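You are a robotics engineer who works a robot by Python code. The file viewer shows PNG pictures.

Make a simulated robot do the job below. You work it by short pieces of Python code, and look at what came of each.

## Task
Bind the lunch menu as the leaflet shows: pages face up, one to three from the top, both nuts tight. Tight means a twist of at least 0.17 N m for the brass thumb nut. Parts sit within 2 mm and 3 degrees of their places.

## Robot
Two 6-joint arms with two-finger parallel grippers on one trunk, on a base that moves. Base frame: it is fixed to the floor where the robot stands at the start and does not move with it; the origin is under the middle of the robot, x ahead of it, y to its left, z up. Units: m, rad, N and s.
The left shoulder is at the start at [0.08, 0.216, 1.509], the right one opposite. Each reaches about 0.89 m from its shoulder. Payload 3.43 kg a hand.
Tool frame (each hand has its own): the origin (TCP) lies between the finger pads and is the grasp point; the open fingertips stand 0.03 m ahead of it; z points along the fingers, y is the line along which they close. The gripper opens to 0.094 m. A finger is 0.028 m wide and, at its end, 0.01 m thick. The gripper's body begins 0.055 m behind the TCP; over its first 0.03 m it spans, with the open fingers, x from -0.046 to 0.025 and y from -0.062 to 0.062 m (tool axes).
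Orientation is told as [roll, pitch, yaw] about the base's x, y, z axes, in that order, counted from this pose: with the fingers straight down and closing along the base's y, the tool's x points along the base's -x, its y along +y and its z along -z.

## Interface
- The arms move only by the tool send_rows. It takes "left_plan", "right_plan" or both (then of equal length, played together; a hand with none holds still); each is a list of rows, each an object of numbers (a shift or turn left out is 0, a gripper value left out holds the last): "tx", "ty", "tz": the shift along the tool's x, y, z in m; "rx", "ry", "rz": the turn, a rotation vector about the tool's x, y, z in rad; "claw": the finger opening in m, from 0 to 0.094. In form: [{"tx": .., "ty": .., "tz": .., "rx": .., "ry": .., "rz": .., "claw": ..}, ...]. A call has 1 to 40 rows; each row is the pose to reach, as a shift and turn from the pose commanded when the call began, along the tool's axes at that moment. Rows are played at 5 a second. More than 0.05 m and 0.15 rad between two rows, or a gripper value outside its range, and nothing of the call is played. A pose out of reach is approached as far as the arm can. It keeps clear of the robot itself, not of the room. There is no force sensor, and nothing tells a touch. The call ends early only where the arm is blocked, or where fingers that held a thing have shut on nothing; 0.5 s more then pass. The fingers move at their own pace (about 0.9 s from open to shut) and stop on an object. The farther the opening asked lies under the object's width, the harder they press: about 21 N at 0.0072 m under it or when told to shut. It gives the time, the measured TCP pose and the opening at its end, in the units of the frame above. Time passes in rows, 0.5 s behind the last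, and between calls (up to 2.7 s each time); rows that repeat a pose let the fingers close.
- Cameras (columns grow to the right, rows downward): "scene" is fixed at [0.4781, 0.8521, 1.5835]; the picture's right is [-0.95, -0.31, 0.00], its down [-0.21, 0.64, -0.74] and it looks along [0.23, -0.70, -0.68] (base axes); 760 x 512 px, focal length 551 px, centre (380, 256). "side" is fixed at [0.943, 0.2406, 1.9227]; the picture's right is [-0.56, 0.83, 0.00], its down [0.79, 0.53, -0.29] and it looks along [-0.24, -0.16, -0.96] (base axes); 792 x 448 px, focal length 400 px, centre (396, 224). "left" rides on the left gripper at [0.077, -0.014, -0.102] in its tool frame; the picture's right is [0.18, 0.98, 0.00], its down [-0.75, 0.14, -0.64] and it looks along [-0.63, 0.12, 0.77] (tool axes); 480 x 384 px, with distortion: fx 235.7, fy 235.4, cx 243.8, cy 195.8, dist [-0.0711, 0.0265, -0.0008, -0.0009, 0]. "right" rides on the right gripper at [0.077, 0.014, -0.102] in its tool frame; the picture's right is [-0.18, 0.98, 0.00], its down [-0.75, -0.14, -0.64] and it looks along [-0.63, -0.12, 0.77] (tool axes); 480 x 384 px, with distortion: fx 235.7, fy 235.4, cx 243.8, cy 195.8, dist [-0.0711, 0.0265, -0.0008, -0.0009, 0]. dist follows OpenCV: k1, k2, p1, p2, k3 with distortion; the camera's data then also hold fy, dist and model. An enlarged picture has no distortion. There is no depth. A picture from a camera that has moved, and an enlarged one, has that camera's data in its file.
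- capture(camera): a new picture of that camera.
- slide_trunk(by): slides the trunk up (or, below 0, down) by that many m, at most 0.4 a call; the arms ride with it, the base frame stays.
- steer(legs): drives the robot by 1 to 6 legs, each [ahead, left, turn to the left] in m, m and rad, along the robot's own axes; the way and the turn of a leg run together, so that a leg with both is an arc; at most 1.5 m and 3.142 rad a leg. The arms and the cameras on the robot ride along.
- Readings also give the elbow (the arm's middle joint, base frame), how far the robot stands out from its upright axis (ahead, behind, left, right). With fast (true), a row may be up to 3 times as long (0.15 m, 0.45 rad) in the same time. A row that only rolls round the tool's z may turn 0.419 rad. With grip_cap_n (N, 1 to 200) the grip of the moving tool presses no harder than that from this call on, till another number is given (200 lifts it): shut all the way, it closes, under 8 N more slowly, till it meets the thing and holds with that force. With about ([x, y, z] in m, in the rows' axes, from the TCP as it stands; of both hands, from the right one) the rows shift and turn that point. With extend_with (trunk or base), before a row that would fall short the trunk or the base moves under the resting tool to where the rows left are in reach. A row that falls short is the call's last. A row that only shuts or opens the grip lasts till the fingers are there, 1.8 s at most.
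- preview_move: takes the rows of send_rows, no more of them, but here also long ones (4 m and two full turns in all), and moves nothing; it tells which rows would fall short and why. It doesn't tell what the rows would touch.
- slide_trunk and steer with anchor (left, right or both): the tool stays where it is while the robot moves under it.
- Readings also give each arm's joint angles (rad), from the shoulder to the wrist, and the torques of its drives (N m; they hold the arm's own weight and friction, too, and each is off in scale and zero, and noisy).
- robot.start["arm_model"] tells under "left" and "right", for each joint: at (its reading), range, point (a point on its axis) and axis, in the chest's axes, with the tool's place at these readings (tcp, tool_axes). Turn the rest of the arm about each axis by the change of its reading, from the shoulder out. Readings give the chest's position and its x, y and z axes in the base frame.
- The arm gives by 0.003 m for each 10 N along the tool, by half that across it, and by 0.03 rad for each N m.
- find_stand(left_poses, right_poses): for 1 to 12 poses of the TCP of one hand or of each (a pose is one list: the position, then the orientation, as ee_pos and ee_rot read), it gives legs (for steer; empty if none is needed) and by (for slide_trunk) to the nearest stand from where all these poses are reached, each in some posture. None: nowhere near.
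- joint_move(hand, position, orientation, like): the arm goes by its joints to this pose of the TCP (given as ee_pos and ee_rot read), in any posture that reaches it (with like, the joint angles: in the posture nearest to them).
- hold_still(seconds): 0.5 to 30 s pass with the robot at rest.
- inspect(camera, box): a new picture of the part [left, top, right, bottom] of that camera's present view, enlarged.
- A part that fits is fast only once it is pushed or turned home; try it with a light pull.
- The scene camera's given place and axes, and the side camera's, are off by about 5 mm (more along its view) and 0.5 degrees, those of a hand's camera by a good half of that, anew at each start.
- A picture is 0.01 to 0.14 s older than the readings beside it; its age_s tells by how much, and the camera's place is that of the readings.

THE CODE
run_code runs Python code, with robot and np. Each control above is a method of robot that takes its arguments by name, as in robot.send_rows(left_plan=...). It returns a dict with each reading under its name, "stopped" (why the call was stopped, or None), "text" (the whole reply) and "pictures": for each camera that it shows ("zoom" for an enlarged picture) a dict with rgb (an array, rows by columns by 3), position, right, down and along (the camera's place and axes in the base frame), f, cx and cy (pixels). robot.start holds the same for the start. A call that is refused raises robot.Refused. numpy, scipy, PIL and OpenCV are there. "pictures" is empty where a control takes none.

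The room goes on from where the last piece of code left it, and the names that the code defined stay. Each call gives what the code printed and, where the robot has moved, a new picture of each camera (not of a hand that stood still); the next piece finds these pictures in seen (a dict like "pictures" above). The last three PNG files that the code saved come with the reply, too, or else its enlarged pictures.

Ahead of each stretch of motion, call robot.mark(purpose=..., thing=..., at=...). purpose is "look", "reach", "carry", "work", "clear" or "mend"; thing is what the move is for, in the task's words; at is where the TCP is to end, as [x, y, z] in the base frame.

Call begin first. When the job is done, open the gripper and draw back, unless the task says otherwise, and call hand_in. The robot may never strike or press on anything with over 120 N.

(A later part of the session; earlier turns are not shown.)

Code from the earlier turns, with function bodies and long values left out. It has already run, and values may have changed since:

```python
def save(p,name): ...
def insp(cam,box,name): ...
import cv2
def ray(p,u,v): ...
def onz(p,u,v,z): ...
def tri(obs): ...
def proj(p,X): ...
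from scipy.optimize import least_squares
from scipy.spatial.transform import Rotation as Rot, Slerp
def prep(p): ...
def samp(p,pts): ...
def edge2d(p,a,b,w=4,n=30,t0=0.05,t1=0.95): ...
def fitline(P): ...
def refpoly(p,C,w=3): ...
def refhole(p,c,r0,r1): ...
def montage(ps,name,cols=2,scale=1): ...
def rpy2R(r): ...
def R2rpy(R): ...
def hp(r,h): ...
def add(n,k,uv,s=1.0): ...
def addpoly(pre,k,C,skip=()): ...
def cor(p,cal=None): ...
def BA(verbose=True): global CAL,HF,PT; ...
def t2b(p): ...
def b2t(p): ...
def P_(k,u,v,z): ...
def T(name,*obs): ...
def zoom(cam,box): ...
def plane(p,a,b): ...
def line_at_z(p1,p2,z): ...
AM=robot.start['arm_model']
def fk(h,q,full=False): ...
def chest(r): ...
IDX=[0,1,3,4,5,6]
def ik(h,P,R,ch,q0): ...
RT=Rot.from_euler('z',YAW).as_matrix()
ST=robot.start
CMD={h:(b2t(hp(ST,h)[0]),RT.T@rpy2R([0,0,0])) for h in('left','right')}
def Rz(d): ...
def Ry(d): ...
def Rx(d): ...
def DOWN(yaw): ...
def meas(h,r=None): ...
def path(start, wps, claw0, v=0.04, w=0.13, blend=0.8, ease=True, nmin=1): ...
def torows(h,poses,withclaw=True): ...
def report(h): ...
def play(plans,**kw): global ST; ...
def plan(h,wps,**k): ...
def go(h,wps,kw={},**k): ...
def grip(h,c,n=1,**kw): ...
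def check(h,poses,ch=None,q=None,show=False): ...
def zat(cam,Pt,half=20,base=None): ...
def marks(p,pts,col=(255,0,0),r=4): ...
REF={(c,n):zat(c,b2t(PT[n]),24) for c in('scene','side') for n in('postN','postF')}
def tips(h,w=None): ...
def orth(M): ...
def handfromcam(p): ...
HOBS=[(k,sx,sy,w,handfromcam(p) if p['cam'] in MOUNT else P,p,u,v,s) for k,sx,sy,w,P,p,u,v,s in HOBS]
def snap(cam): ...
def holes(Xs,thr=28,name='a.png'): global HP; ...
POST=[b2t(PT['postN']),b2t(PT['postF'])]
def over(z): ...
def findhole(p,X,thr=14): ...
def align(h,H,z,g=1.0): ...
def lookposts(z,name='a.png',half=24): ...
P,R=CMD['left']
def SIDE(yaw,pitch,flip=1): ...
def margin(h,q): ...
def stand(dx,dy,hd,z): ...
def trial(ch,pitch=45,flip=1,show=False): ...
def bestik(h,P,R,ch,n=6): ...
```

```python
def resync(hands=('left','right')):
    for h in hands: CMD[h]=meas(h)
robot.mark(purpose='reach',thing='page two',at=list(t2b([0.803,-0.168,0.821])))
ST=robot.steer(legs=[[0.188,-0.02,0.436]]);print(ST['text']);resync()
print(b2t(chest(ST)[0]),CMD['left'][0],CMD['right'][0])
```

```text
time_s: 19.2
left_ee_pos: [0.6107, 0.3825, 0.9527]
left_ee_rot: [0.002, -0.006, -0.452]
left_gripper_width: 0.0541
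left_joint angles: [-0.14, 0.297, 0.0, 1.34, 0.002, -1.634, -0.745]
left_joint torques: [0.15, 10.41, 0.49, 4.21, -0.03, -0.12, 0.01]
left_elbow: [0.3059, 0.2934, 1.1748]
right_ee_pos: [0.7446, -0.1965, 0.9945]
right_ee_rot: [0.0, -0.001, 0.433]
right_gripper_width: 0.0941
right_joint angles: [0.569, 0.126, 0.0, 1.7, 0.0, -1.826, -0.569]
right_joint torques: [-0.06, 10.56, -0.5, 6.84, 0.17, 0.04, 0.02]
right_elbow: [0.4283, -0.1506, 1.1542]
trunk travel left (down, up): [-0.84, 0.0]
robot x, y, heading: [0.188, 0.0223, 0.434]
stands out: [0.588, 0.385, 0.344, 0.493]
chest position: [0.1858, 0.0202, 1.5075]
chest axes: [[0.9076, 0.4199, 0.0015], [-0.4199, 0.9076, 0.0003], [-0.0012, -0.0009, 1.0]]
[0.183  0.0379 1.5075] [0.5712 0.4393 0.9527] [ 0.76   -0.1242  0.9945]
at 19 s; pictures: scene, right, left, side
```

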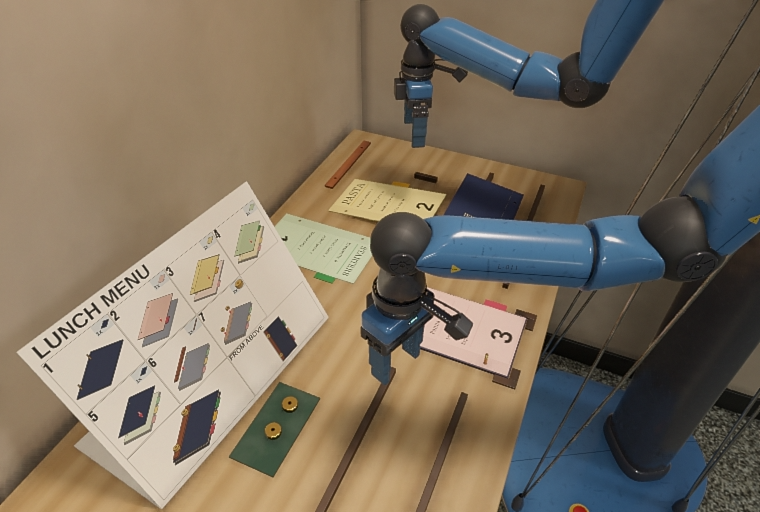

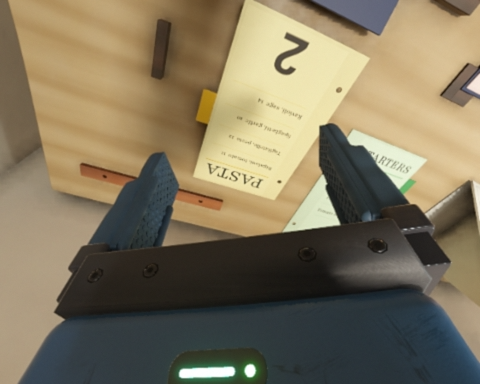

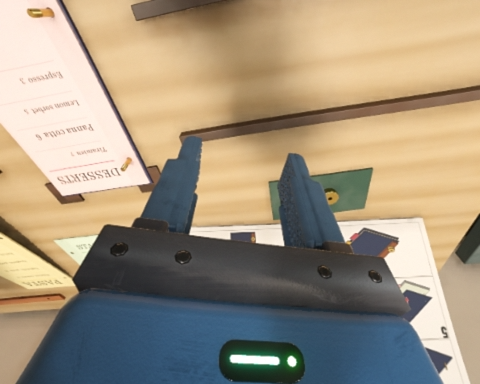

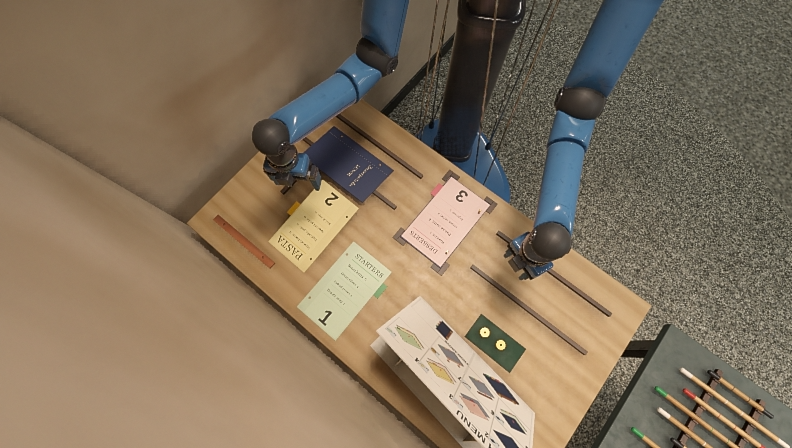

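```python
def pt(n): return b2t(PT[n])
def crop(im,c,r=150):
    x,y=int(c[0]),int(c[1]);im=np.pad(im,((r,r),(r,r),(0,0)));x=np.clip(x,0,im.shape[1]-2*r);y=np.clip(y,0,im.shape[0]-2*r);return im[y:y+2*r,x:x+2*r]
rb=snap('right');W_={}
for n in ['p2hB','p2hT','sh1','sh2','p1TR','p2TR']:
    W_[n]=zat('right',pt(n),35,rb);print(n,proj(cor(W_[n]),PT[n]))
def screws(h):
    P,R=meas(h);w=ST[h+'_gripper_width'];return [P+R@[sx*HF[3],sy*(w/2+HF[4]),HF[5]] for sx in(1,-1) for sy in(1,-1)]
a=zat('scene',meas('right')[0]+[0,0,.02],55)
t2=[np.array([0.8225,-0.1672,0.7912]),np.array([0.7788,-0.1667,0.7957])]
b=zat('right',np.mean(t2,0),40,rb);c=zat('scene',np.mean(t2,0),25);d=zat('side',np.mean(t2,0),25)
montage([marks(p,[pt(n)]) for n,p in W_.items()],'a.png',3);montage([marks(a,tips('right')+screws('right')),marks(b,t2)],'b.png');montage([marks(c,t2),marks(d,t2)],'c.png')
```

```text
p2hB [236.9286 191.8742]
p2hT [241.3602 194.855 ]
sh1 [239.5973 189.9503]
sh2 [242.8235 193.5112]
p1TR [240.1817 192.333 ]
p2TR [243.4436 192.9891]
at 19 s; pictures: a.png, b.png, c.png
```

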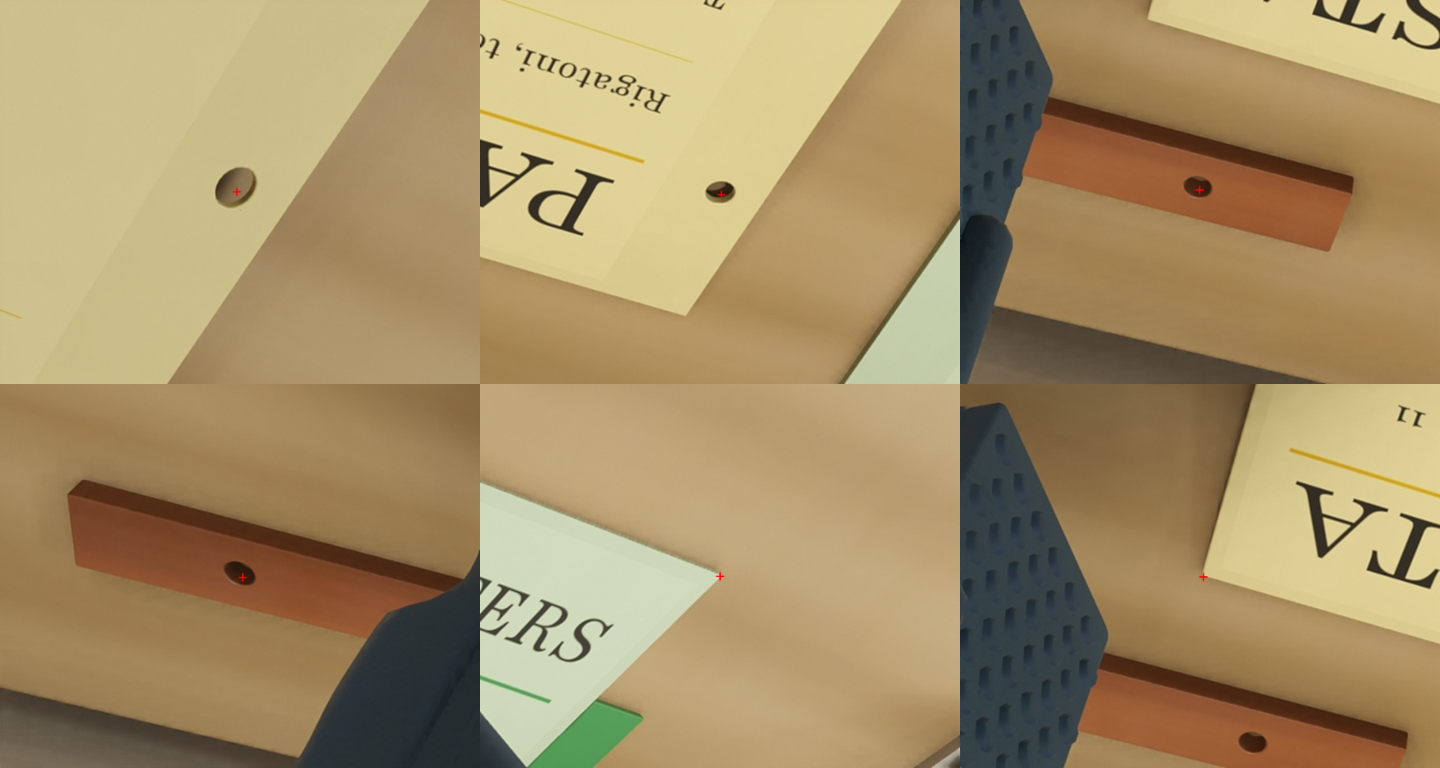

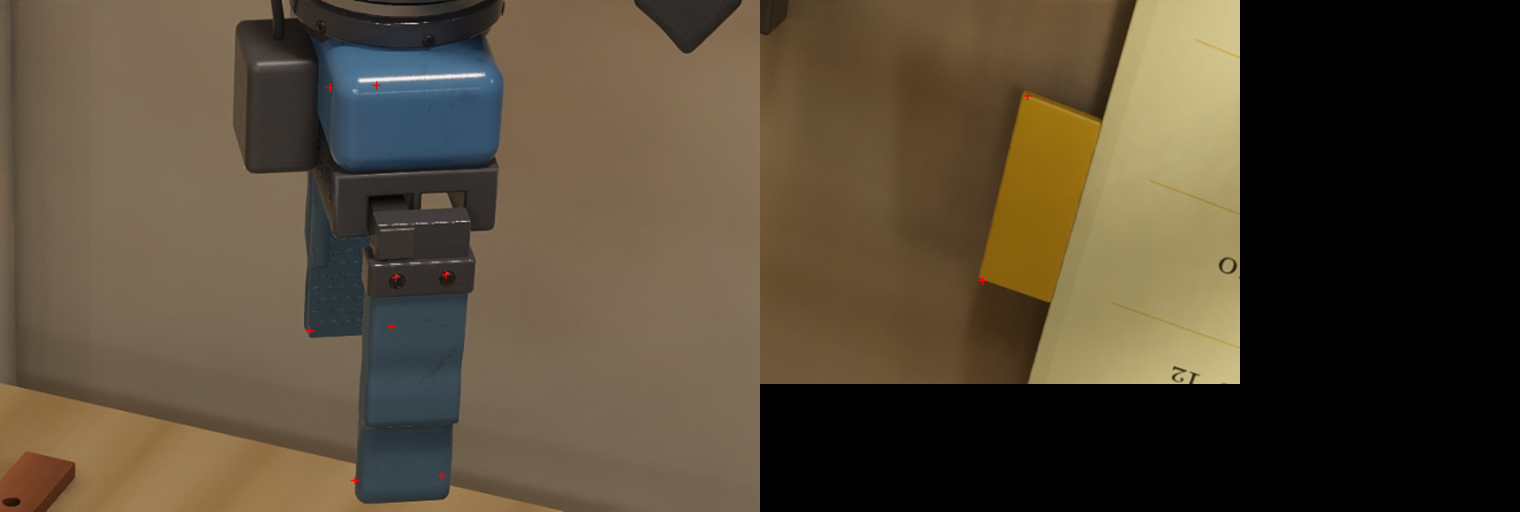

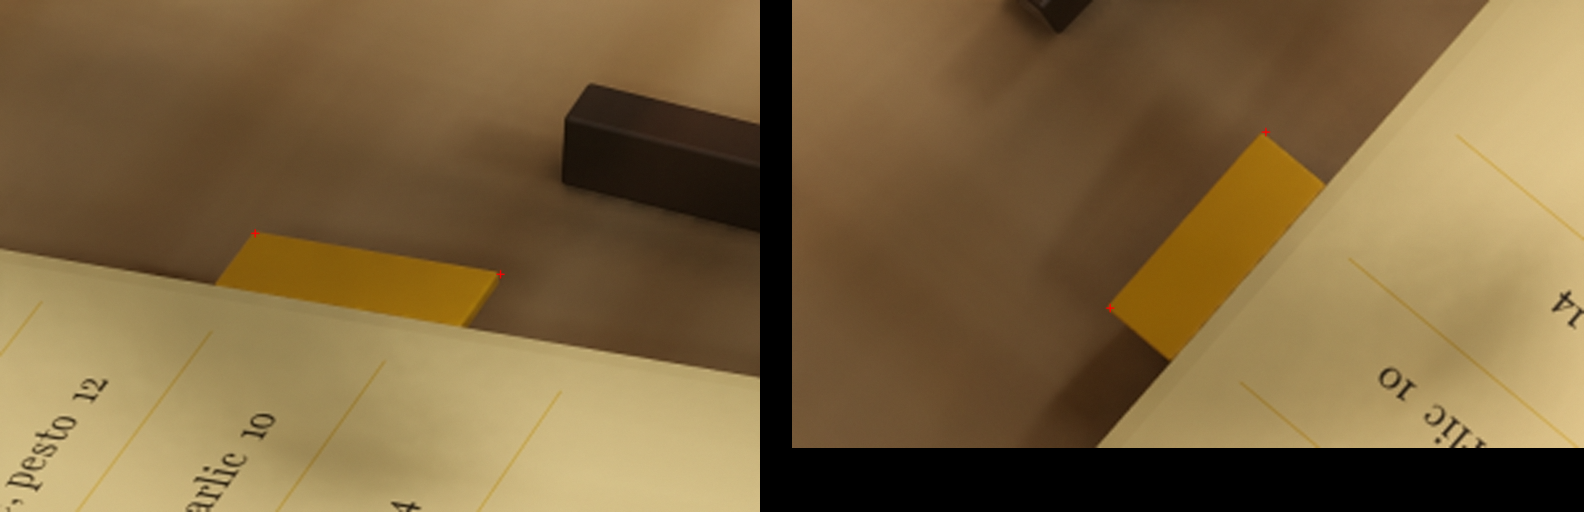

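```python
for n,uv in dict(p2hB=(236,187.5),p2hT=(240.5,192),sh1=(238,187),sh2=(240,189.5),p1TR=(241,191),p2TR=(244,191)).items(): add(n,W_[n],uv,2)
add('t2fo',b,(221,280),2);add('t2no',b,(266,94),2);add('t2fo',c,(255,233),1.5);add('t2no',c,(500,274),1.5);add('t2fo',d,(318,308),1.5);add('t2no',d,(473,133),1.5)
PR=hp(ST,'right')
HOBS+= [('screw',-1,1,0.094,PR,a,397,281,2.5),('screw',1,1,0.094,PR,a,447.5,278,2.5)]
s=BA(False);print(np.sqrt(np.mean(s.fun**2)),np.abs(s.fun).max())
for n in ['postN','postF','p2hB','p2hT','p2BR','p2TR','t2fo','t2no','p1hT','p1hB','p1TR','bkBL','sh1','sh2']: print(n,pt(n))
d_=pt('p2hT')-pt('p2hB');Rp2=Rz(np.degrees(np.arctan2(d_[1],d_[0])))@Ry(-np.degrees(np.arcsin(d_[2]/np.linalg.norm(d_))))
edge2=(pt('p2BR')+pt('p2TR'))/2;tabc=(pt('t2fo')+pt('t2no'))/2;print(edge2,tabc,Rp2.T@(tabc-edge2),Rp2.T@(edge2-(pt('p2hT')+pt('p2hB'))/2))
G2=edge2+Rp2@[(Rp2.T@(tabc-edge2))[0],-0.0157,0.0270];RG2=Rp2@DOWN(-90);print(G2)
pr=plan('right',[(G2+Rp2@[0,0,0.045],RG2,0.058),(G2+Rp2@[0,0,0.011],None,None,0.02)])
pl=plan('left',[([0.30,0.60,1.05],Rz(40)@Ry(-18)@DOWN(-35),0.045)])
check('right',pr);check('left',pl)
```

```text
0.49045703875268976 3.099643768240938
postN [0.4621 0.2766 0.8114]
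postF [0.622  0.2768 0.8113]
p2hB [ 0.7232 -0.0163  0.8014]
p2hT [ 0.8823 -0.0178  0.7849]
p2BR [ 0.6803 -0.1498  0.8055]
p2TR [ 0.9228 -0.1518  0.7804]
t2fo [ 0.8228 -0.1676  0.7909]
t2no [ 0.7792 -0.1671  0.7953]
p1hT [0.8061 0.0538 0.7807]
p1hB [0.9661 0.054  0.7807]
p1TR [0.7641 0.1871 0.7805]
bkBL [0.417  0.2896 0.7839]
sh1 [ 0.967  -0.1289  0.785 ]
sh2 [ 0.9679 -0.2888  0.7849]
[ 0.8015 -0.1508  0.793 ] [ 0.801  -0.1674  0.7931] [-0.0004 -0.0165  0.0001] [ 0.0001 -0.1338 -0.0002]
[ 0.8038 -0.1665  0.8199]
20 rows; max err mm 0.0 qmin [ 0.57  0.13  0.    0.68 -0.03 -1.82 -0.53] qmax [ 0.66  0.46  0.    1.69 -0.   -1.24  1.46]
11 rows; max err mm 0.0 qmin [-0.12 -0.07  0.    1.39  0.   -1.73 -1.09] qmax [ 0.69  0.27  0.    2.08  0.16 -1.65 -0.75]
at 19 s; pictures: none, as the robot has not moved
```

```python
play({'right':pr,'left':pl})
def tabpts(e,Rp): return [e+Rp@[du,dv,0] for du in(-.022,.022) for dv in(0,-.016)]
def looktab(h,e,Rp,name='a.png'):
    tp=tabpts(e,Rp);m=np.mean(tp,0);global LT
    LT=[zat('scene',m+[0,0,.005],36),zat(h,m,70)]
    hc=handfromcam(LT[1]);print('hand by cam',b2t(hc[0]));w=ST[h+'_gripper_width']
    tc=[b2t(hc[0]+hc[1]@[sx*0.0136,sy*w/2,0.03]) for sx in(1,-1) for sy in(1,-1)]
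    montage([marks(LT[0],tp+tips(h)),cv2.resize(marks(LT[1],tp+tc),None,fx=4/3,fy=4/3,interpolation=cv2.INTER_CUBIC)],name)
e2=edge2+Rp2@[-.0004,0,0];looktab('right',e2,Rp2)
print('rel',Rp2.T@(meas('right')[0]-e2))
```

```text
right t 23.7 P [ 0.807  -0.1667  0.8291] err mm [ 2.1 -0.2 -1.7] deg [0.12 0.27 0.14] w 0.058 q [0.656, 0.48, 0.0, 0.641, -0.01, -1.225, 1.457] tau [-0.29, 14.64, -0.34, 5.39, 0.03, -0.27, -0.01] chest z 1.5085
left t 23.7 P [0.3019 0.6    1.0488] err mm [ 1.9 -0.  -1.2] deg [-0.09  0.28  0.07] w 0.0451 q [0.688, -0.075, 0.0, 2.08, 0.152, -1.731, -1.084] tau [0.25, 6.1, 0.64, 4.08, 0.09, 0.28, -0.01] chest z 1.5085
hand by cam [ 0.8061 -0.1663  0.8277]
rel [ 0.0023 -0.0158  0.0365]
at 24 s; pictures: scene, right, left, side, a.png
```

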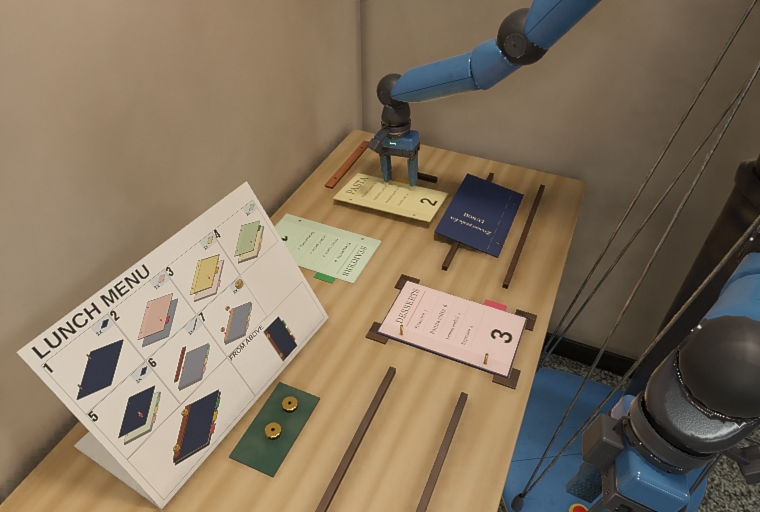

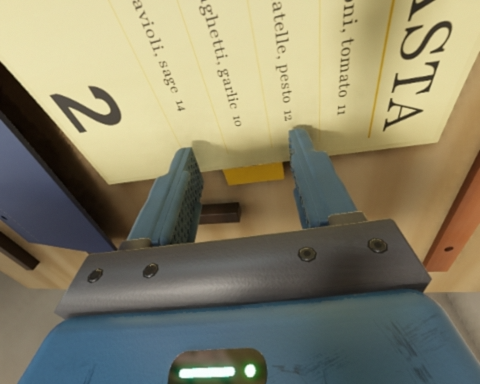

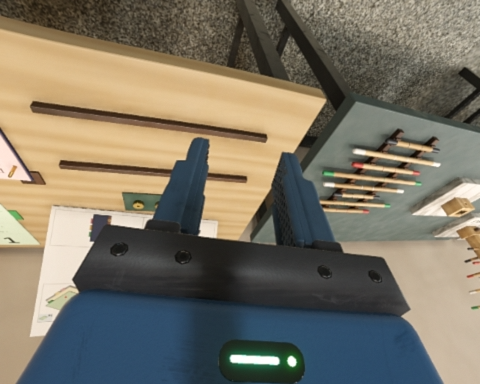

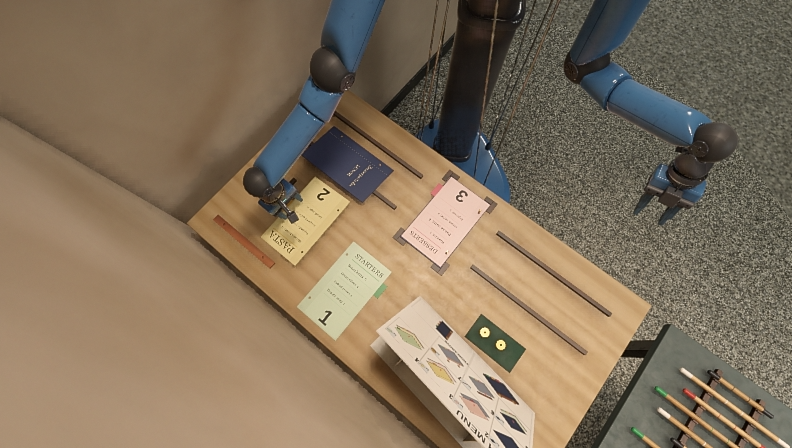

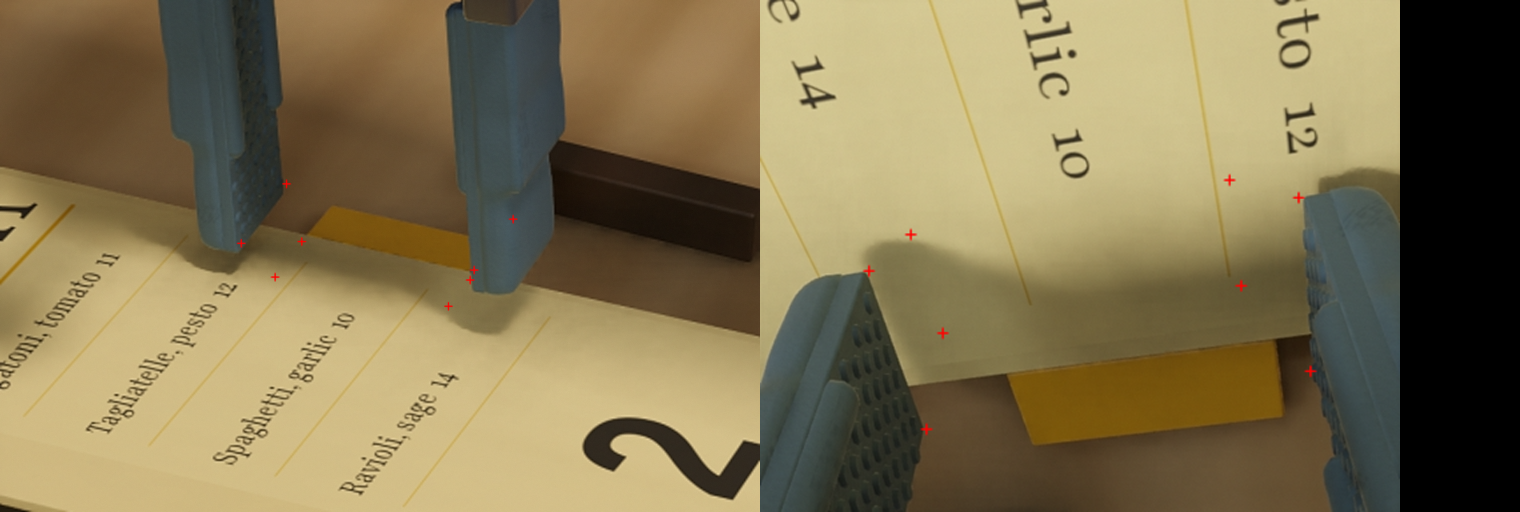

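```python
A1=zoom('scene',[320,150,470,240]);A2=zoom('side',[240,165,370,280])
save(A1,'a.png');save(A2,'b.png');print(ST['text'])
print(np.array([np.r_[p[0],np.degrees(R2rpy(p[1])),p[2]] for p in pr]))
```

```text
time_s: 23.7
left_ee_pos: [0.358, 0.5683, 1.0488]
left_ee_rot: [0.183, -0.251, -0.031]
left_gripper_width: 0.0451
left_joint angles: [0.688, -0.075, 0.0, 2.08, 0.152, -1.731, -1.084]
left_joint torques: [0.25, 6.1, 0.64, 4.08, 0.09, 0.28, -0.01]
left_elbow: [0.1723, 0.2599, 1.1473]
right_ee_pos: [0.7873, -0.2433, 0.8291]
right_ee_rot: [-0.108, 0.002, -1.674]
right_gripper_width: 0.058
right_joint angles: [0.656, 0.48, 0.0, 0.641, -0.01, -1.225, 1.457]
right_joint torques: [-0.29, 14.64, -0.34, 5.39, 0.03, -0.27, -0.01]
right_elbow: [0.5465, -0.1834, 1.2036]
left joints allow a turn about the tool's z of: [1.92, -4.014]
right joints allow a turn about the tool's z of: [1.396, -4.363]
trunk travel left (down, up): [-0.84, 0.0]
robot x, y, heading: [0.1883, 0.0224, 0.434]
stands out: [0.521, 0.385, 0.476, 0.558]
chest position: [0.1871, 0.0213, 1.5085]
chest axes: [[0.9076, 0.4197, -0.0002], [-0.4197, 0.9076, 0.0], [0.0002, 0.0001, 1.0]]
[[  0.761   -0.1251   0.9918  -0.0739   0.0694  27.839    0.0933]
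 [  0.763   -0.1268   0.9865  -0.2376   0.3126  22.8984   0.0918]
 [  0.766   -0.1294   0.9786  -0.521    0.6488  15.4858   0.0896]
 [  0.7689  -0.132    0.9706  -0.8454   0.9456   8.0711   0.0874]
 [  0.7719  -0.1346   0.9626  -1.2055   1.198    0.6542   0.0852]
 [  0.7749  -0.1372   0.9546  -1.5951   1.4019  -6.7648   0.083 ]
 [  0.7778  -0.1398   0.9467  -2.0079   1.5537 -14.1857   0.0807]
 [  0.7808  -0.1424   0.9387  -2.4368   1.651  -21.6079   0.0785]
 [  0.7838  -0.145    0.9307  -2.8748   1.6921 -29.0308   0.0763]
 [  0.7868  -0.1476   0.9228  -3.3143   1.6762 -36.4539   0.0741]
 [  0.7897  -0.1502   0.9148  -3.7482   1.6038 -43.8765   0.0719]
 [  0.7927  -0.1528   0.9068  -4.169    1.4759 -51.298    0.0697]
 [  0.7957  -0.1554   0.8988  -4.5697   1.2947 -58.7179   0.0675]
 [  0.7986  -0.158    0.8909  -4.9437   1.0634 -66.1358   0.0653]
 [  0.8016  -0.1606   0.8829  -5.2846   0.7857 -73.5515   0.0631]
 [  0.8046  -0.1632   0.8749  -5.5868   0.4664 -80.9649   0.0609]
 [  0.8071  -0.1656   0.8657  -5.821    0.1487 -87.6167   0.0587]
 [  0.8069  -0.1665   0.8505  -5.91     0.0041 -90.4769   0.058 ]
 [  0.8056  -0.1666   0.8374  -5.9124   0.     -90.5567   0.058 ]
 [  0.8049  -0.1666   0.8308  -5.9124   0.     -90.5567   0.058 ]]
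at 24 s; pictures: a.png, b.png
```

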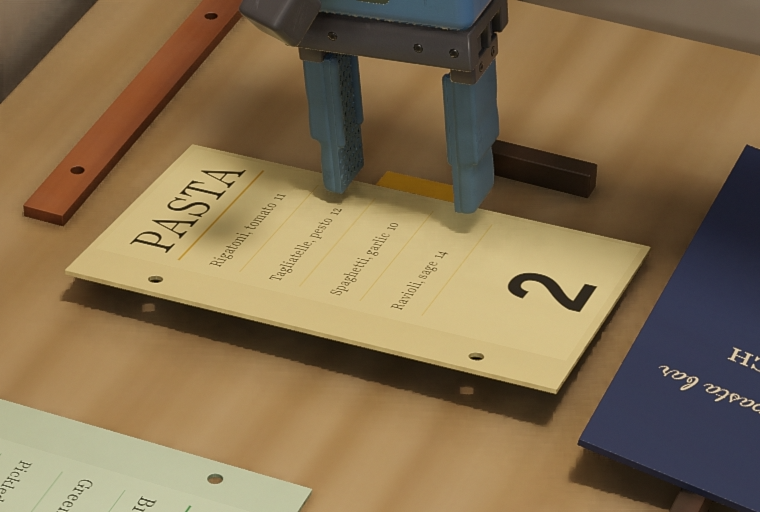

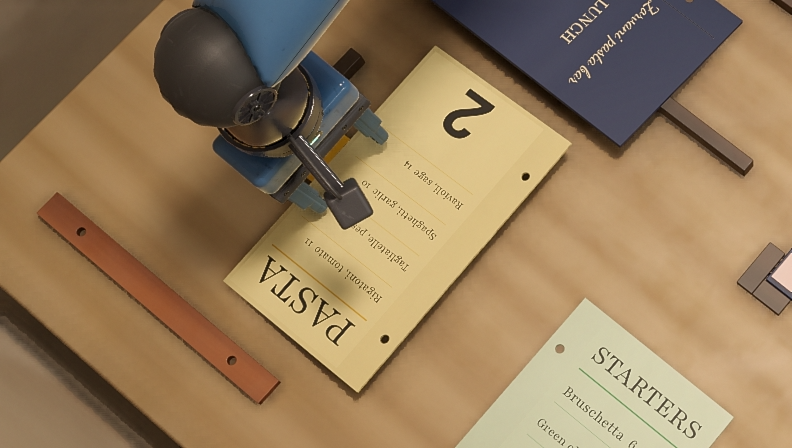

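```python
Q={}
for n,u1,u2 in [('TL',(66,270),(358,392)),('TR',(193,145),(222,280)),('BR',(651,247),(435,46)),('BL',(555,390),(571,144))]: Q[n]=T(n,(A1,*u1),(A2,*u2))
hb=T('hB',(A1,476,356),(A2,525,177));ht=T('hT',(A1,155,279),(A2,385,339))
H=holes([hb,ht])
T('strip',(A1,77,170),(A2,232,360));T('strip',(A1,211,16),(A2,82,232));T('cov',(A1,579,440),(A2,621,146))
print(P_(A1,597,165,.792),P_(A1,591,177,.792))
r_=robot.capture(camera='scene');print(r_['text'])
```

```text
TL [ 0.9248 -0.0352  0.7989] [0.2 0.2]
TR [ 0.9276 -0.1808  0.7793] [0.2 0.2]
BR [ 0.6839 -0.1835  0.7851] [0.3 0.3]
BL [ 0.6824 -0.0396  0.8026] [0.1 0.1]
hB [ 0.7241 -0.0498  0.8011] [0.1 0.1]
hT [ 0.8836 -0.047   0.7982] [0.2 0.2]
hole [ 0.7236 -0.0497  0.8008] pred diff mm [-0.4  0.1 -0.2] res 0.01
hole [ 0.8836 -0.0472  0.7976] pred diff mm [-0.  -0.2 -0.6] res 0.02
strip [ 0.9668 -0.1285  0.7857] [0.3 0.3]
strip [ 0.9676 -0.2879  0.7857] [0. 0.]
cov [ 0.6601 -0.0081  0.8051] [0.1 0.1]
[ 0.7279 -0.2295  0.792 ] [ 0.7271 -0.2184  0.792 ]
taken
at 24 s; pictures: a.png
```

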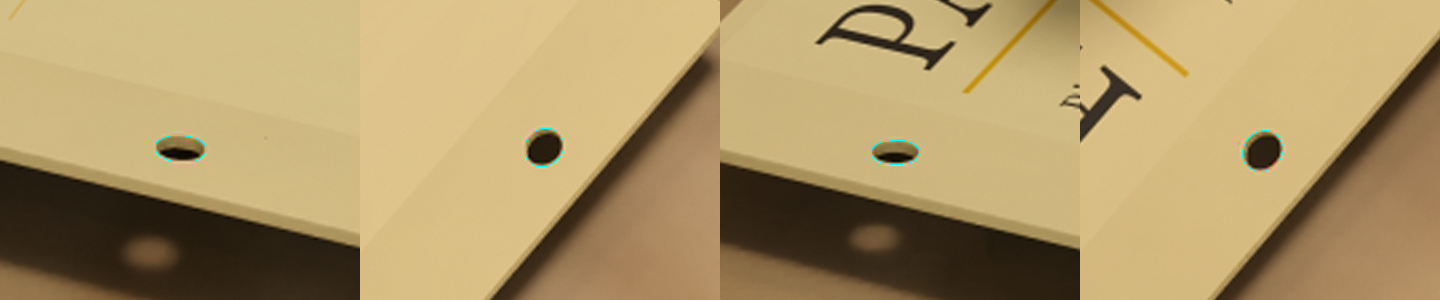

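```python
def fitpose(obs,P0,R0_):
    def f(x):
        R=Rot.from_rotvec(x[3:]).as_matrix()@R0_
        return np.concatenate([(proj(cor(p),t2b(P0+x[:3]+R@np.array(l,float)))-uv)/s for l,p,uv,s in obs])
    s=least_squares(f,np.zeros(6),x_scale=.001,loss='soft_l1');print('fit res',s.fun.round(1))
    return P0+s.x[:3],Rot.from_rotvec(s.x[3:]).as_matrix()@R0_
obs=[]
for i,(l,X) in enumerate([([-.08,.1338,0],hb),([.08,.1338,0],ht)]):
    for p in HP[2*i:2*i+2]: obs.append((l,p,findhole(p,X,28)[0],1))
for l,u1,u2 in [([.122,.1445,0],(66,270),(358,392)),([.122,0,0],(193,145),(222,280)),([-.122,0,0],(651,247),(435,46)),([-.122,.1445,0],(555,390),(571,144))]: obs+=[(l,A1,u1,1),(l,A2,u2,1)]
for l,uv in [([-.022,0,0],(1008,374)),([-.022,-.016,0],(1033,444)),([.022,-.016,0],(1282,416)),([.022,0,0],(1276,339))]: obs.append((l,LT[1],(np.array(uv)-[760,0])*.75,2))
obs+=[([.022,-.016,0],LT[0],(332,206),1.5),([.022,0,0],LT[0],(308,234),1.5)]
e2,Rp2=fitpose(obs,(Q['TR']+Q['BR'])/2,Rx(7));print(e2,Rot.from_matrix(Rp2).as_euler('xyz',degrees=True));print(np.array(tabpts(e2,Rp2)),e2+Rp2@[.122,0,0])
```

```text
fit res [-0.3  0.1  0.2  0.3  0.9  0.2 -0.7 -0.5 -0.6  0.5 -1.3 -0.2  0.4 -1.4  0.8  0.1  1.  -0.7  0.8 -1.3  1.9 -0.3  0.6 -0.9 -0.2 -0.9 -0.1 -1.3  2.1 -1.7  1.
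 -0.8 -0.2 -0.5 -0.4 -0.4]
[ 0.8051 -0.1814  0.7835] [6.725  1.2304 0.7815]
[[ 0.7831 -0.1817  0.784 ]
 [ 0.7833 -0.1976  0.7821]
 [ 0.8271 -0.1811  0.783 ]
 [ 0.8273 -0.197   0.7811]] [ 0.9271 -0.1797  0.7809]
at 24 s; pictures: none, as the robot has not moved
```

```python
CMD['right']=(CMD['right'][0]+[0.0014,0,-0.0025],Ry(0.15)@CMD['right'][1])
RG2=Rz(0.78)@Ry(1.2)@DOWN(-90);G2=np.array([0.8059,-0.1970,0.8101])
robot.mark(purpose='reach',thing='page two',at=list(t2b(G2)))
go('right',[(G2+[0,0.004,0.012],RG2,None,0.015),(G2+[0,0,0.0065],None,None,0.008)])
looktab('right',e2,Rp2)
```

```text
right t 25.0 P [ 0.8067 -0.1961  0.817 ] err mm [0.8 0.9 0.4] deg [ 0.01 -0.4   0.07] w 0.058 q [0.726, 0.44, 0.0, 0.672, -0.003, -1.126, 1.361] tau [-0.61, 14.52, -0.46, 5.09, 0.05, -0.11, 0.09] chest z 1.5085
hand by cam [ 0.8057 -0.1961  0.817 ]
at 25 s; pictures: scene, right, side, a.png
```

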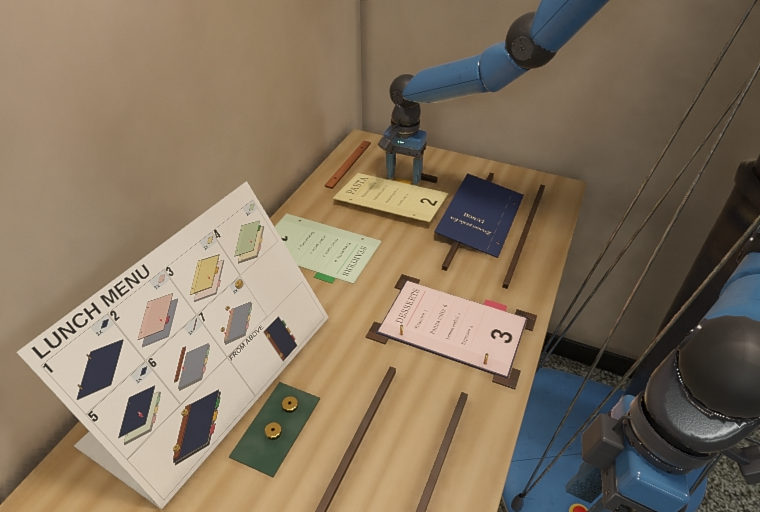

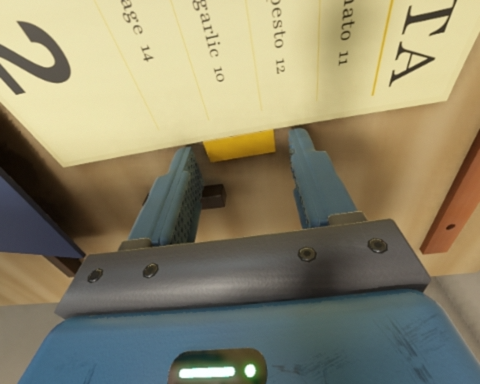

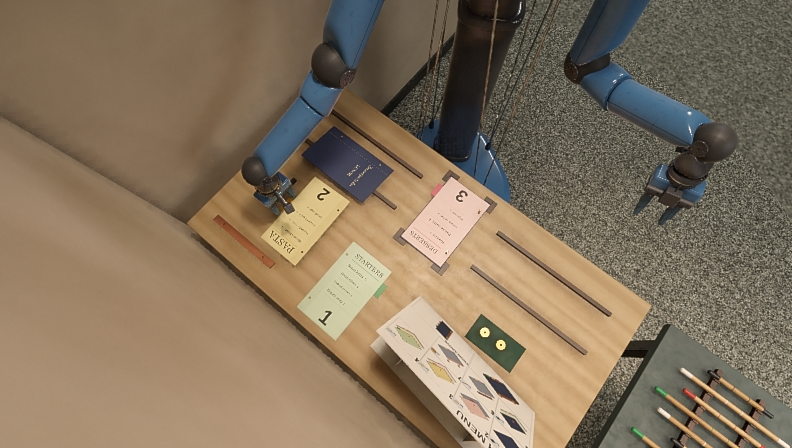

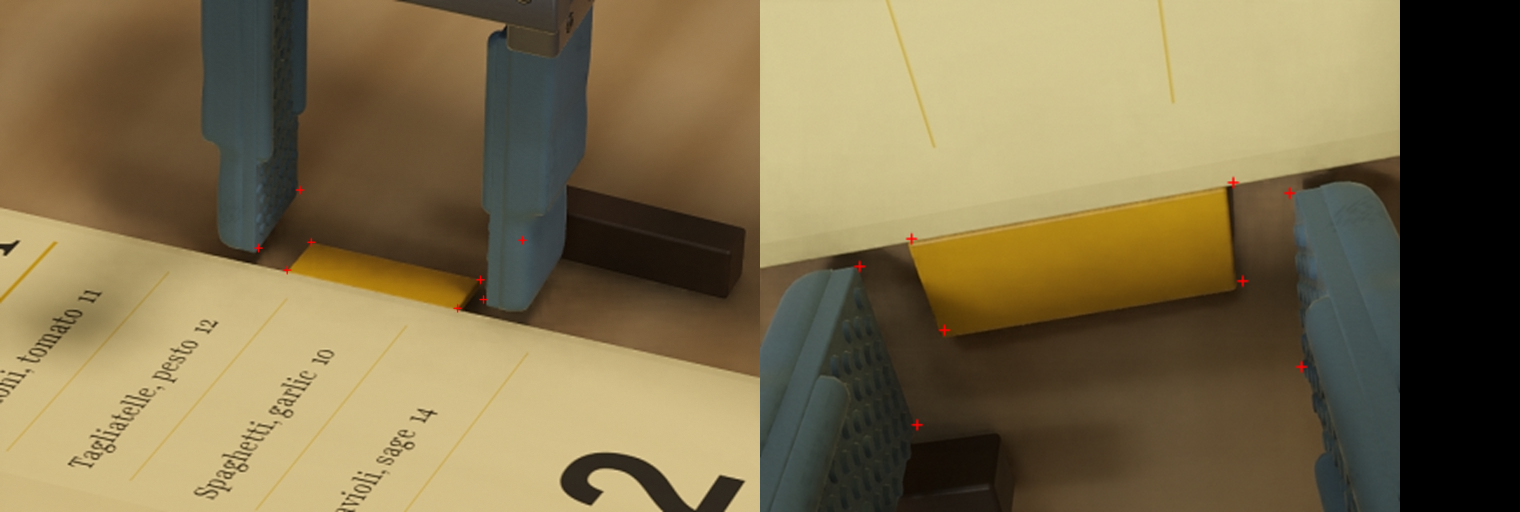

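```python
go('right',[(G2+[-0.0002,-0.0008,0.003],None,None,0.004),(G2+[-0.0002,-0.0008,-0.0002],None,None,0.003)])
looktab('right',e2,Rp2)
```

```text
right t 26.1 P [ 0.8045 -0.197   0.8116] err mm [-1.2  0.8  1.7] deg [ 0.01 -0.4   0.07] w 0.058 q [0.728, 0.454, 0.0, 0.621, -0.003, -1.091, 1.36] tau [-0.2, 15.07, -0.2, 5.56, 0.07, -0.12, 0.03] chest z 1.5085
hand by cam [ 0.8043 -0.1976  0.8107]
at 26 s; pictures: scene, right, side, a.png
```

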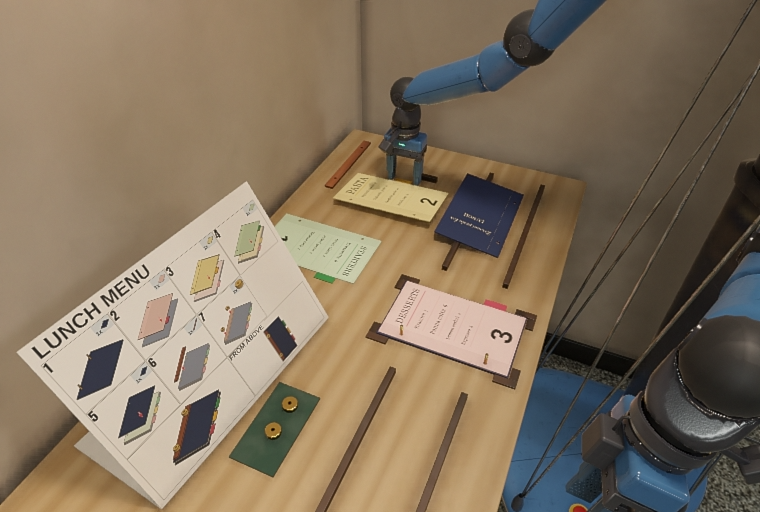

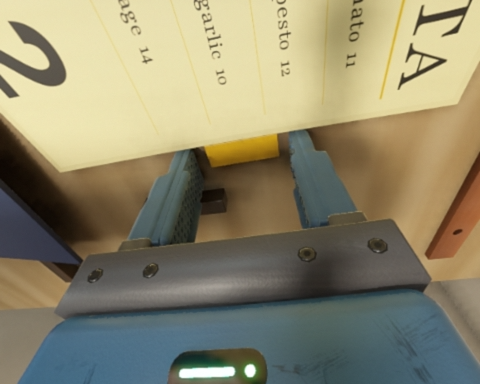

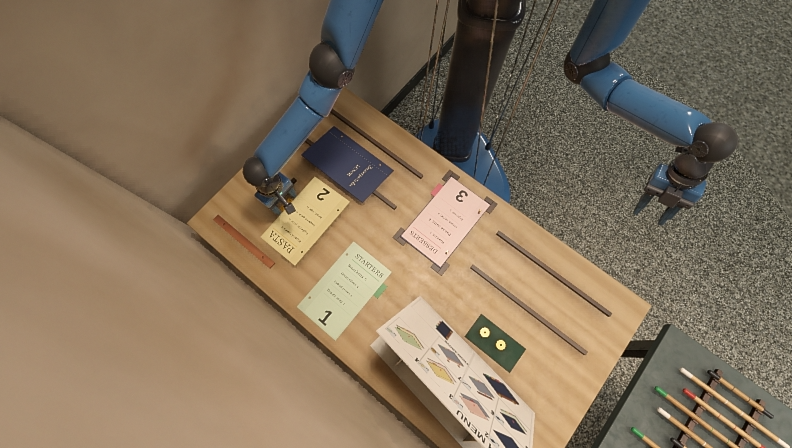

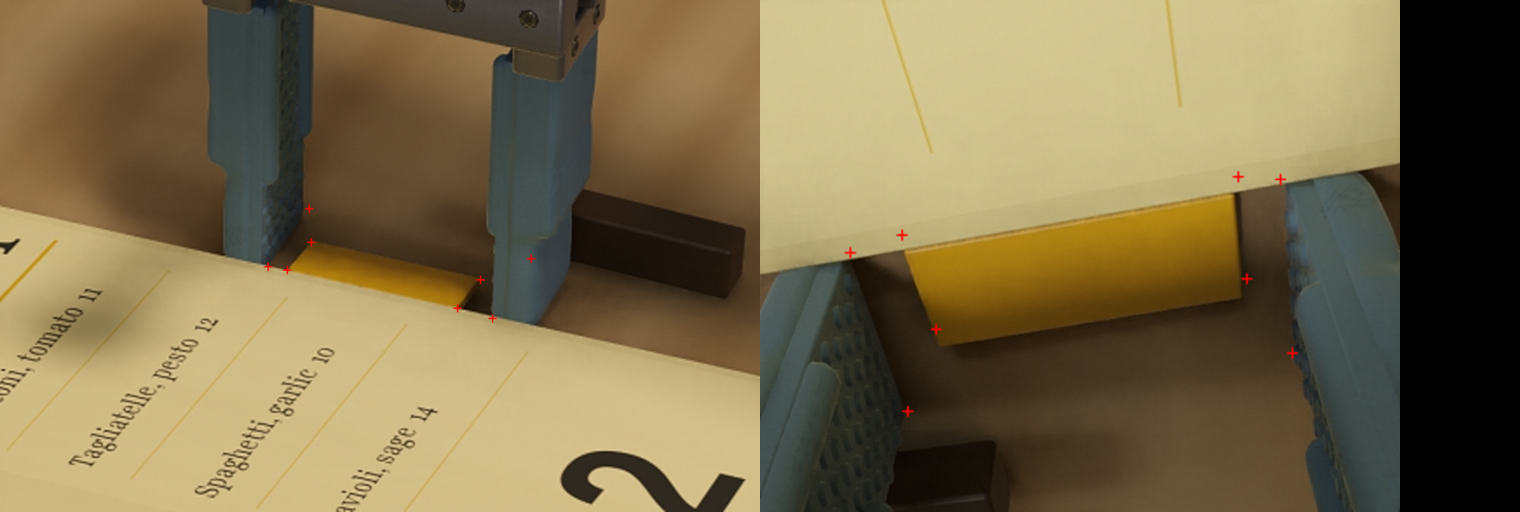

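```python
P,R=CMD['right'];P=P+[0.0003,0,-0.0008]
play({'right':[(P,R,None),(P,R,0.0)]})
BOXR=[170,85,320,200]
g0=zoom('right',BOXR);looktab('right',e2,Rp2,'b.png')
H0=holes([e2+Rp2@[s*.08,.1338,0] for s in(-1,1)])
```

```text
right t 27.4 P [ 0.8066 -0.1963  0.8103] err mm [0.6 1.5 1.2] deg [ 0.01 -0.51  0.12] w 0.043 q [0.726, 0.457, 0.0, 0.614, -0.003, -1.084, 1.361] tau [-0.74, 12.5, -0.23, 4.5, 0.06, -0.32, 0.0] chest z 1.5085
hand by cam [ 0.8067 -0.1969  0.8102]
hole [ 0.7238 -0.0503  0.8003] pred diff mm [ 0.2 -0.7 -0.5] res 0.01
hole [ 0.8838 -0.0478  0.7983] pred diff mm [ 0.2 -0.4  0.9] res 0.02
at 27 s; pictures: scene, right, side, b.png, a.png
```

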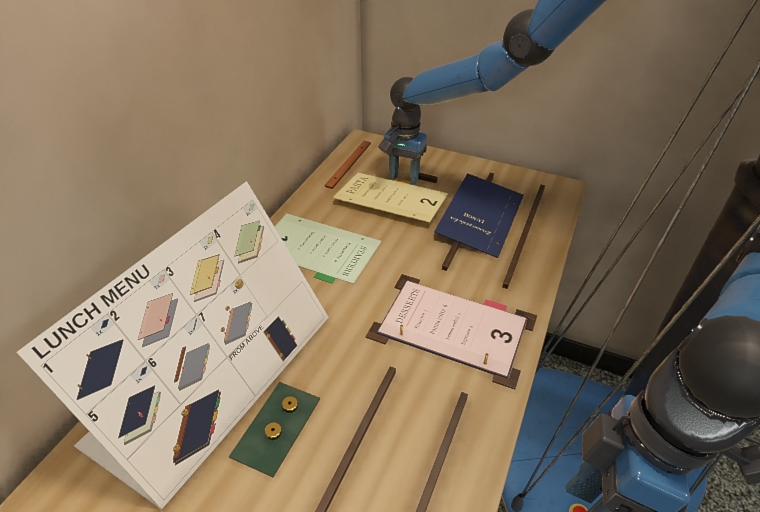

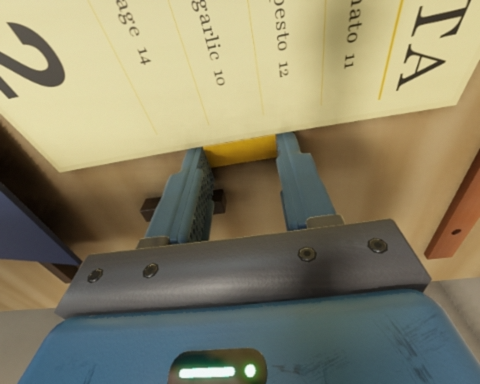

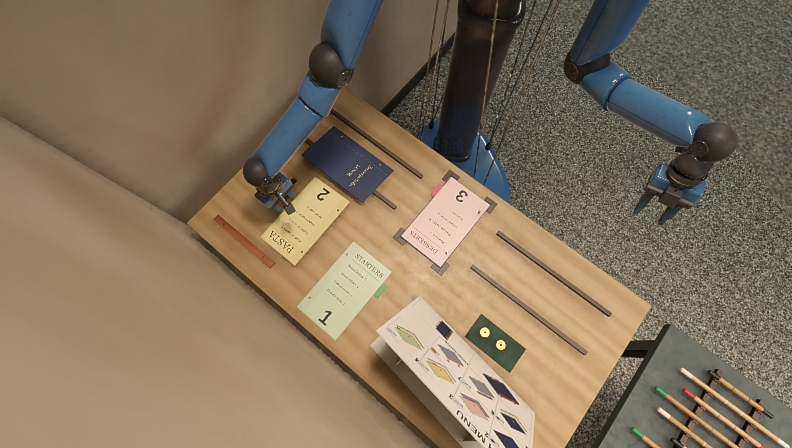

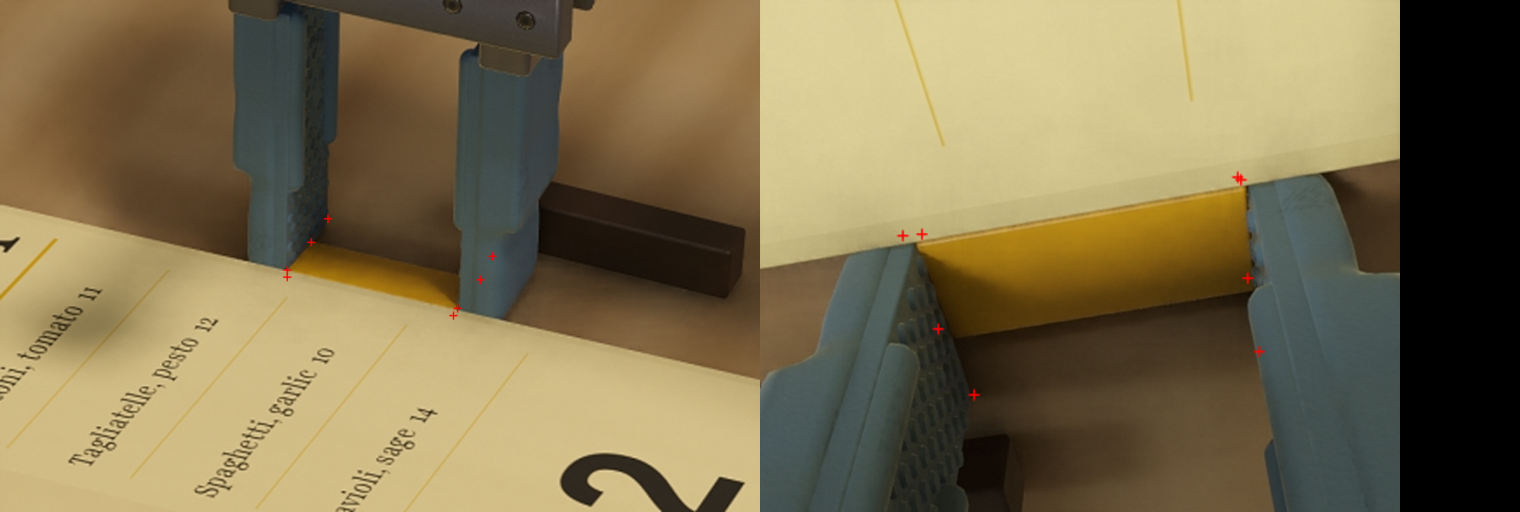

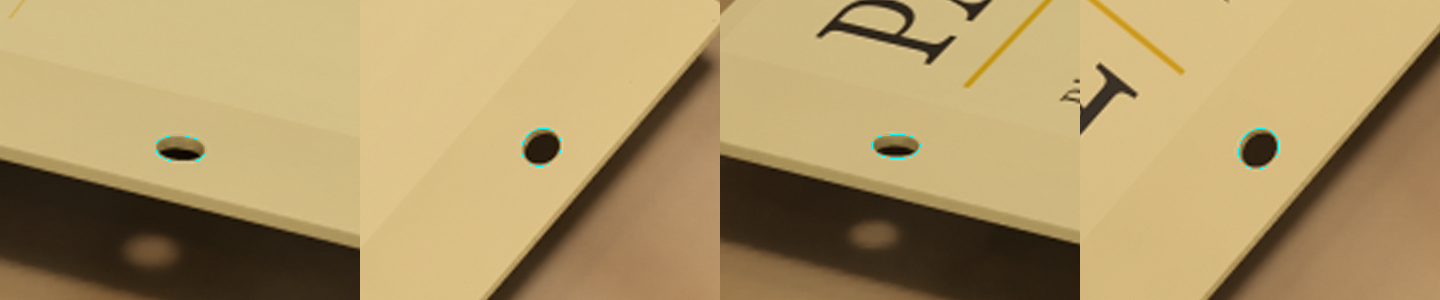

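```python
REFUV={('scene','postN'):(374,257),('scene','postF'):(383,258),('side','postN'):(401.5,223),('side','postF'):(389.5,221)}
def posts(update=True):
    global POST
    out=[]
    for n in('postN','postF'):
        est=[]
        for cam in('scene','side'):
            r=REF[cam,n];p=zat(cam,pt(n),24);k=p['f']/r['f'];u,v=REFUV[cam,n]
            rad=20 if cam=='scene' else 13
            M=np.array([[1/k,0,u-.5-40/k],[0,1/k,v-.5-40/k]]);t=cv2.warpAffine(r['rgb'].astype(np.float32),M,(81,81),flags=cv2.INTER_LINEAR|cv2.WARP_INVERSE_MAP)
            yy,xx=np.mgrid[-40:41,-40:41];m=(np.hypot(xx,yy-(8 if cam=='scene' else 1))<rad)
            c=proj(cor(p),PT[n]);x0,y0=int(c[0])-70,int(c[1])-70
            sc=cv2.matchTemplate(p['rgb'][y0:y0+141,x0:x0+141].astype(np.float32),t,cv2.TM_CCOEFF_NORMED,mask=m.astype(np.float32));sc=np.nan_to_num(sc,posinf=0,neginf=0)
            j,i=np.unravel_index(np.argmax(sc),sc.shape);X=P_(p,x0+i+40.5,y0+j+40.5,pt(n)[2]);est.append((sc.max(),X));print(n,cam,round(float(sc.max()),2),np.round((X-pt(n))*1000,2))
        good=[X for s_,X in est if s_>0.75];out.append(np.mean(good,0) if good else POST[len(out)])
    if update: POST=out
    return out
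posts()
def level(h,H,tilt,z,edge=None):
    d=H[1]-H[0];Rp=Rz(np.degrees(np.arctan2(d[1],d[0])))@Ry(-np.degrees(np.arcsin(d[2]/np.linalg.norm(d))))@Rx(tilt)
    e=POST[1]-POST[0];D=Rz(np.degrees(np.arctan2(e[1],e[0])))@Rp.T;t=(POST[0]+POST[1])/2;t[2]=z
    return t+D@(CMD[h][0]-(H[0]+H[1])/2),D@CMD[h][1]
Pt,Rt=level('right',[h-[0,0,.0006] for h in H0],6.7,0.8170);print(Pt)
robot.mark(purpose='carry',thing='page two',at=list(t2b(Pt-[0,0,.028])))
P0_,R0_=CMD['right']
go('right',[(P0_+[0,0,0.018],None,None,0.012),(P0_+[-0.015,0.01,0.048],Rt,None,0.02)])
H1=holes([CMD['right'][0]+Rt@R0_.T@(h-P0_) for h in H0]);montage([g0,zoom('right',BOXR)],'c.png')
```

```text
postN scene 0.98 [0.85 0.4  0.  ]
postN side 0.97 [0.8  0.34 0.  ]
postF scene 0.93 [0.94 0.   0.  ]
postF side 0.97 [ 0.87 -0.03  0.  ]
[0.5424 0.1303 0.8446]
right t 28.9 P [ 0.7907 -0.1871  0.8572] err mm [-0.3  0.7  0.1] deg [ 0.28 -0.25 -0.02] w 0.043 q [0.66, 0.264, 0.0, 1.082, -0.117, -1.337, 1.47] tau [-0.53, 13.36, -0.42, 6.12, -0.05, -0.13, 0.1] chest z 1.5085
hole [ 0.7104 -0.0414  0.8303] pred diff mm [-1.  -0.3  0.2] res 0.02
hole [ 0.8704 -0.0415  0.8298] pred diff mm [-1.  -0.2 -0.3] res 0.03
at 29 s; pictures: scene, right, side, a.png, c.png
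```

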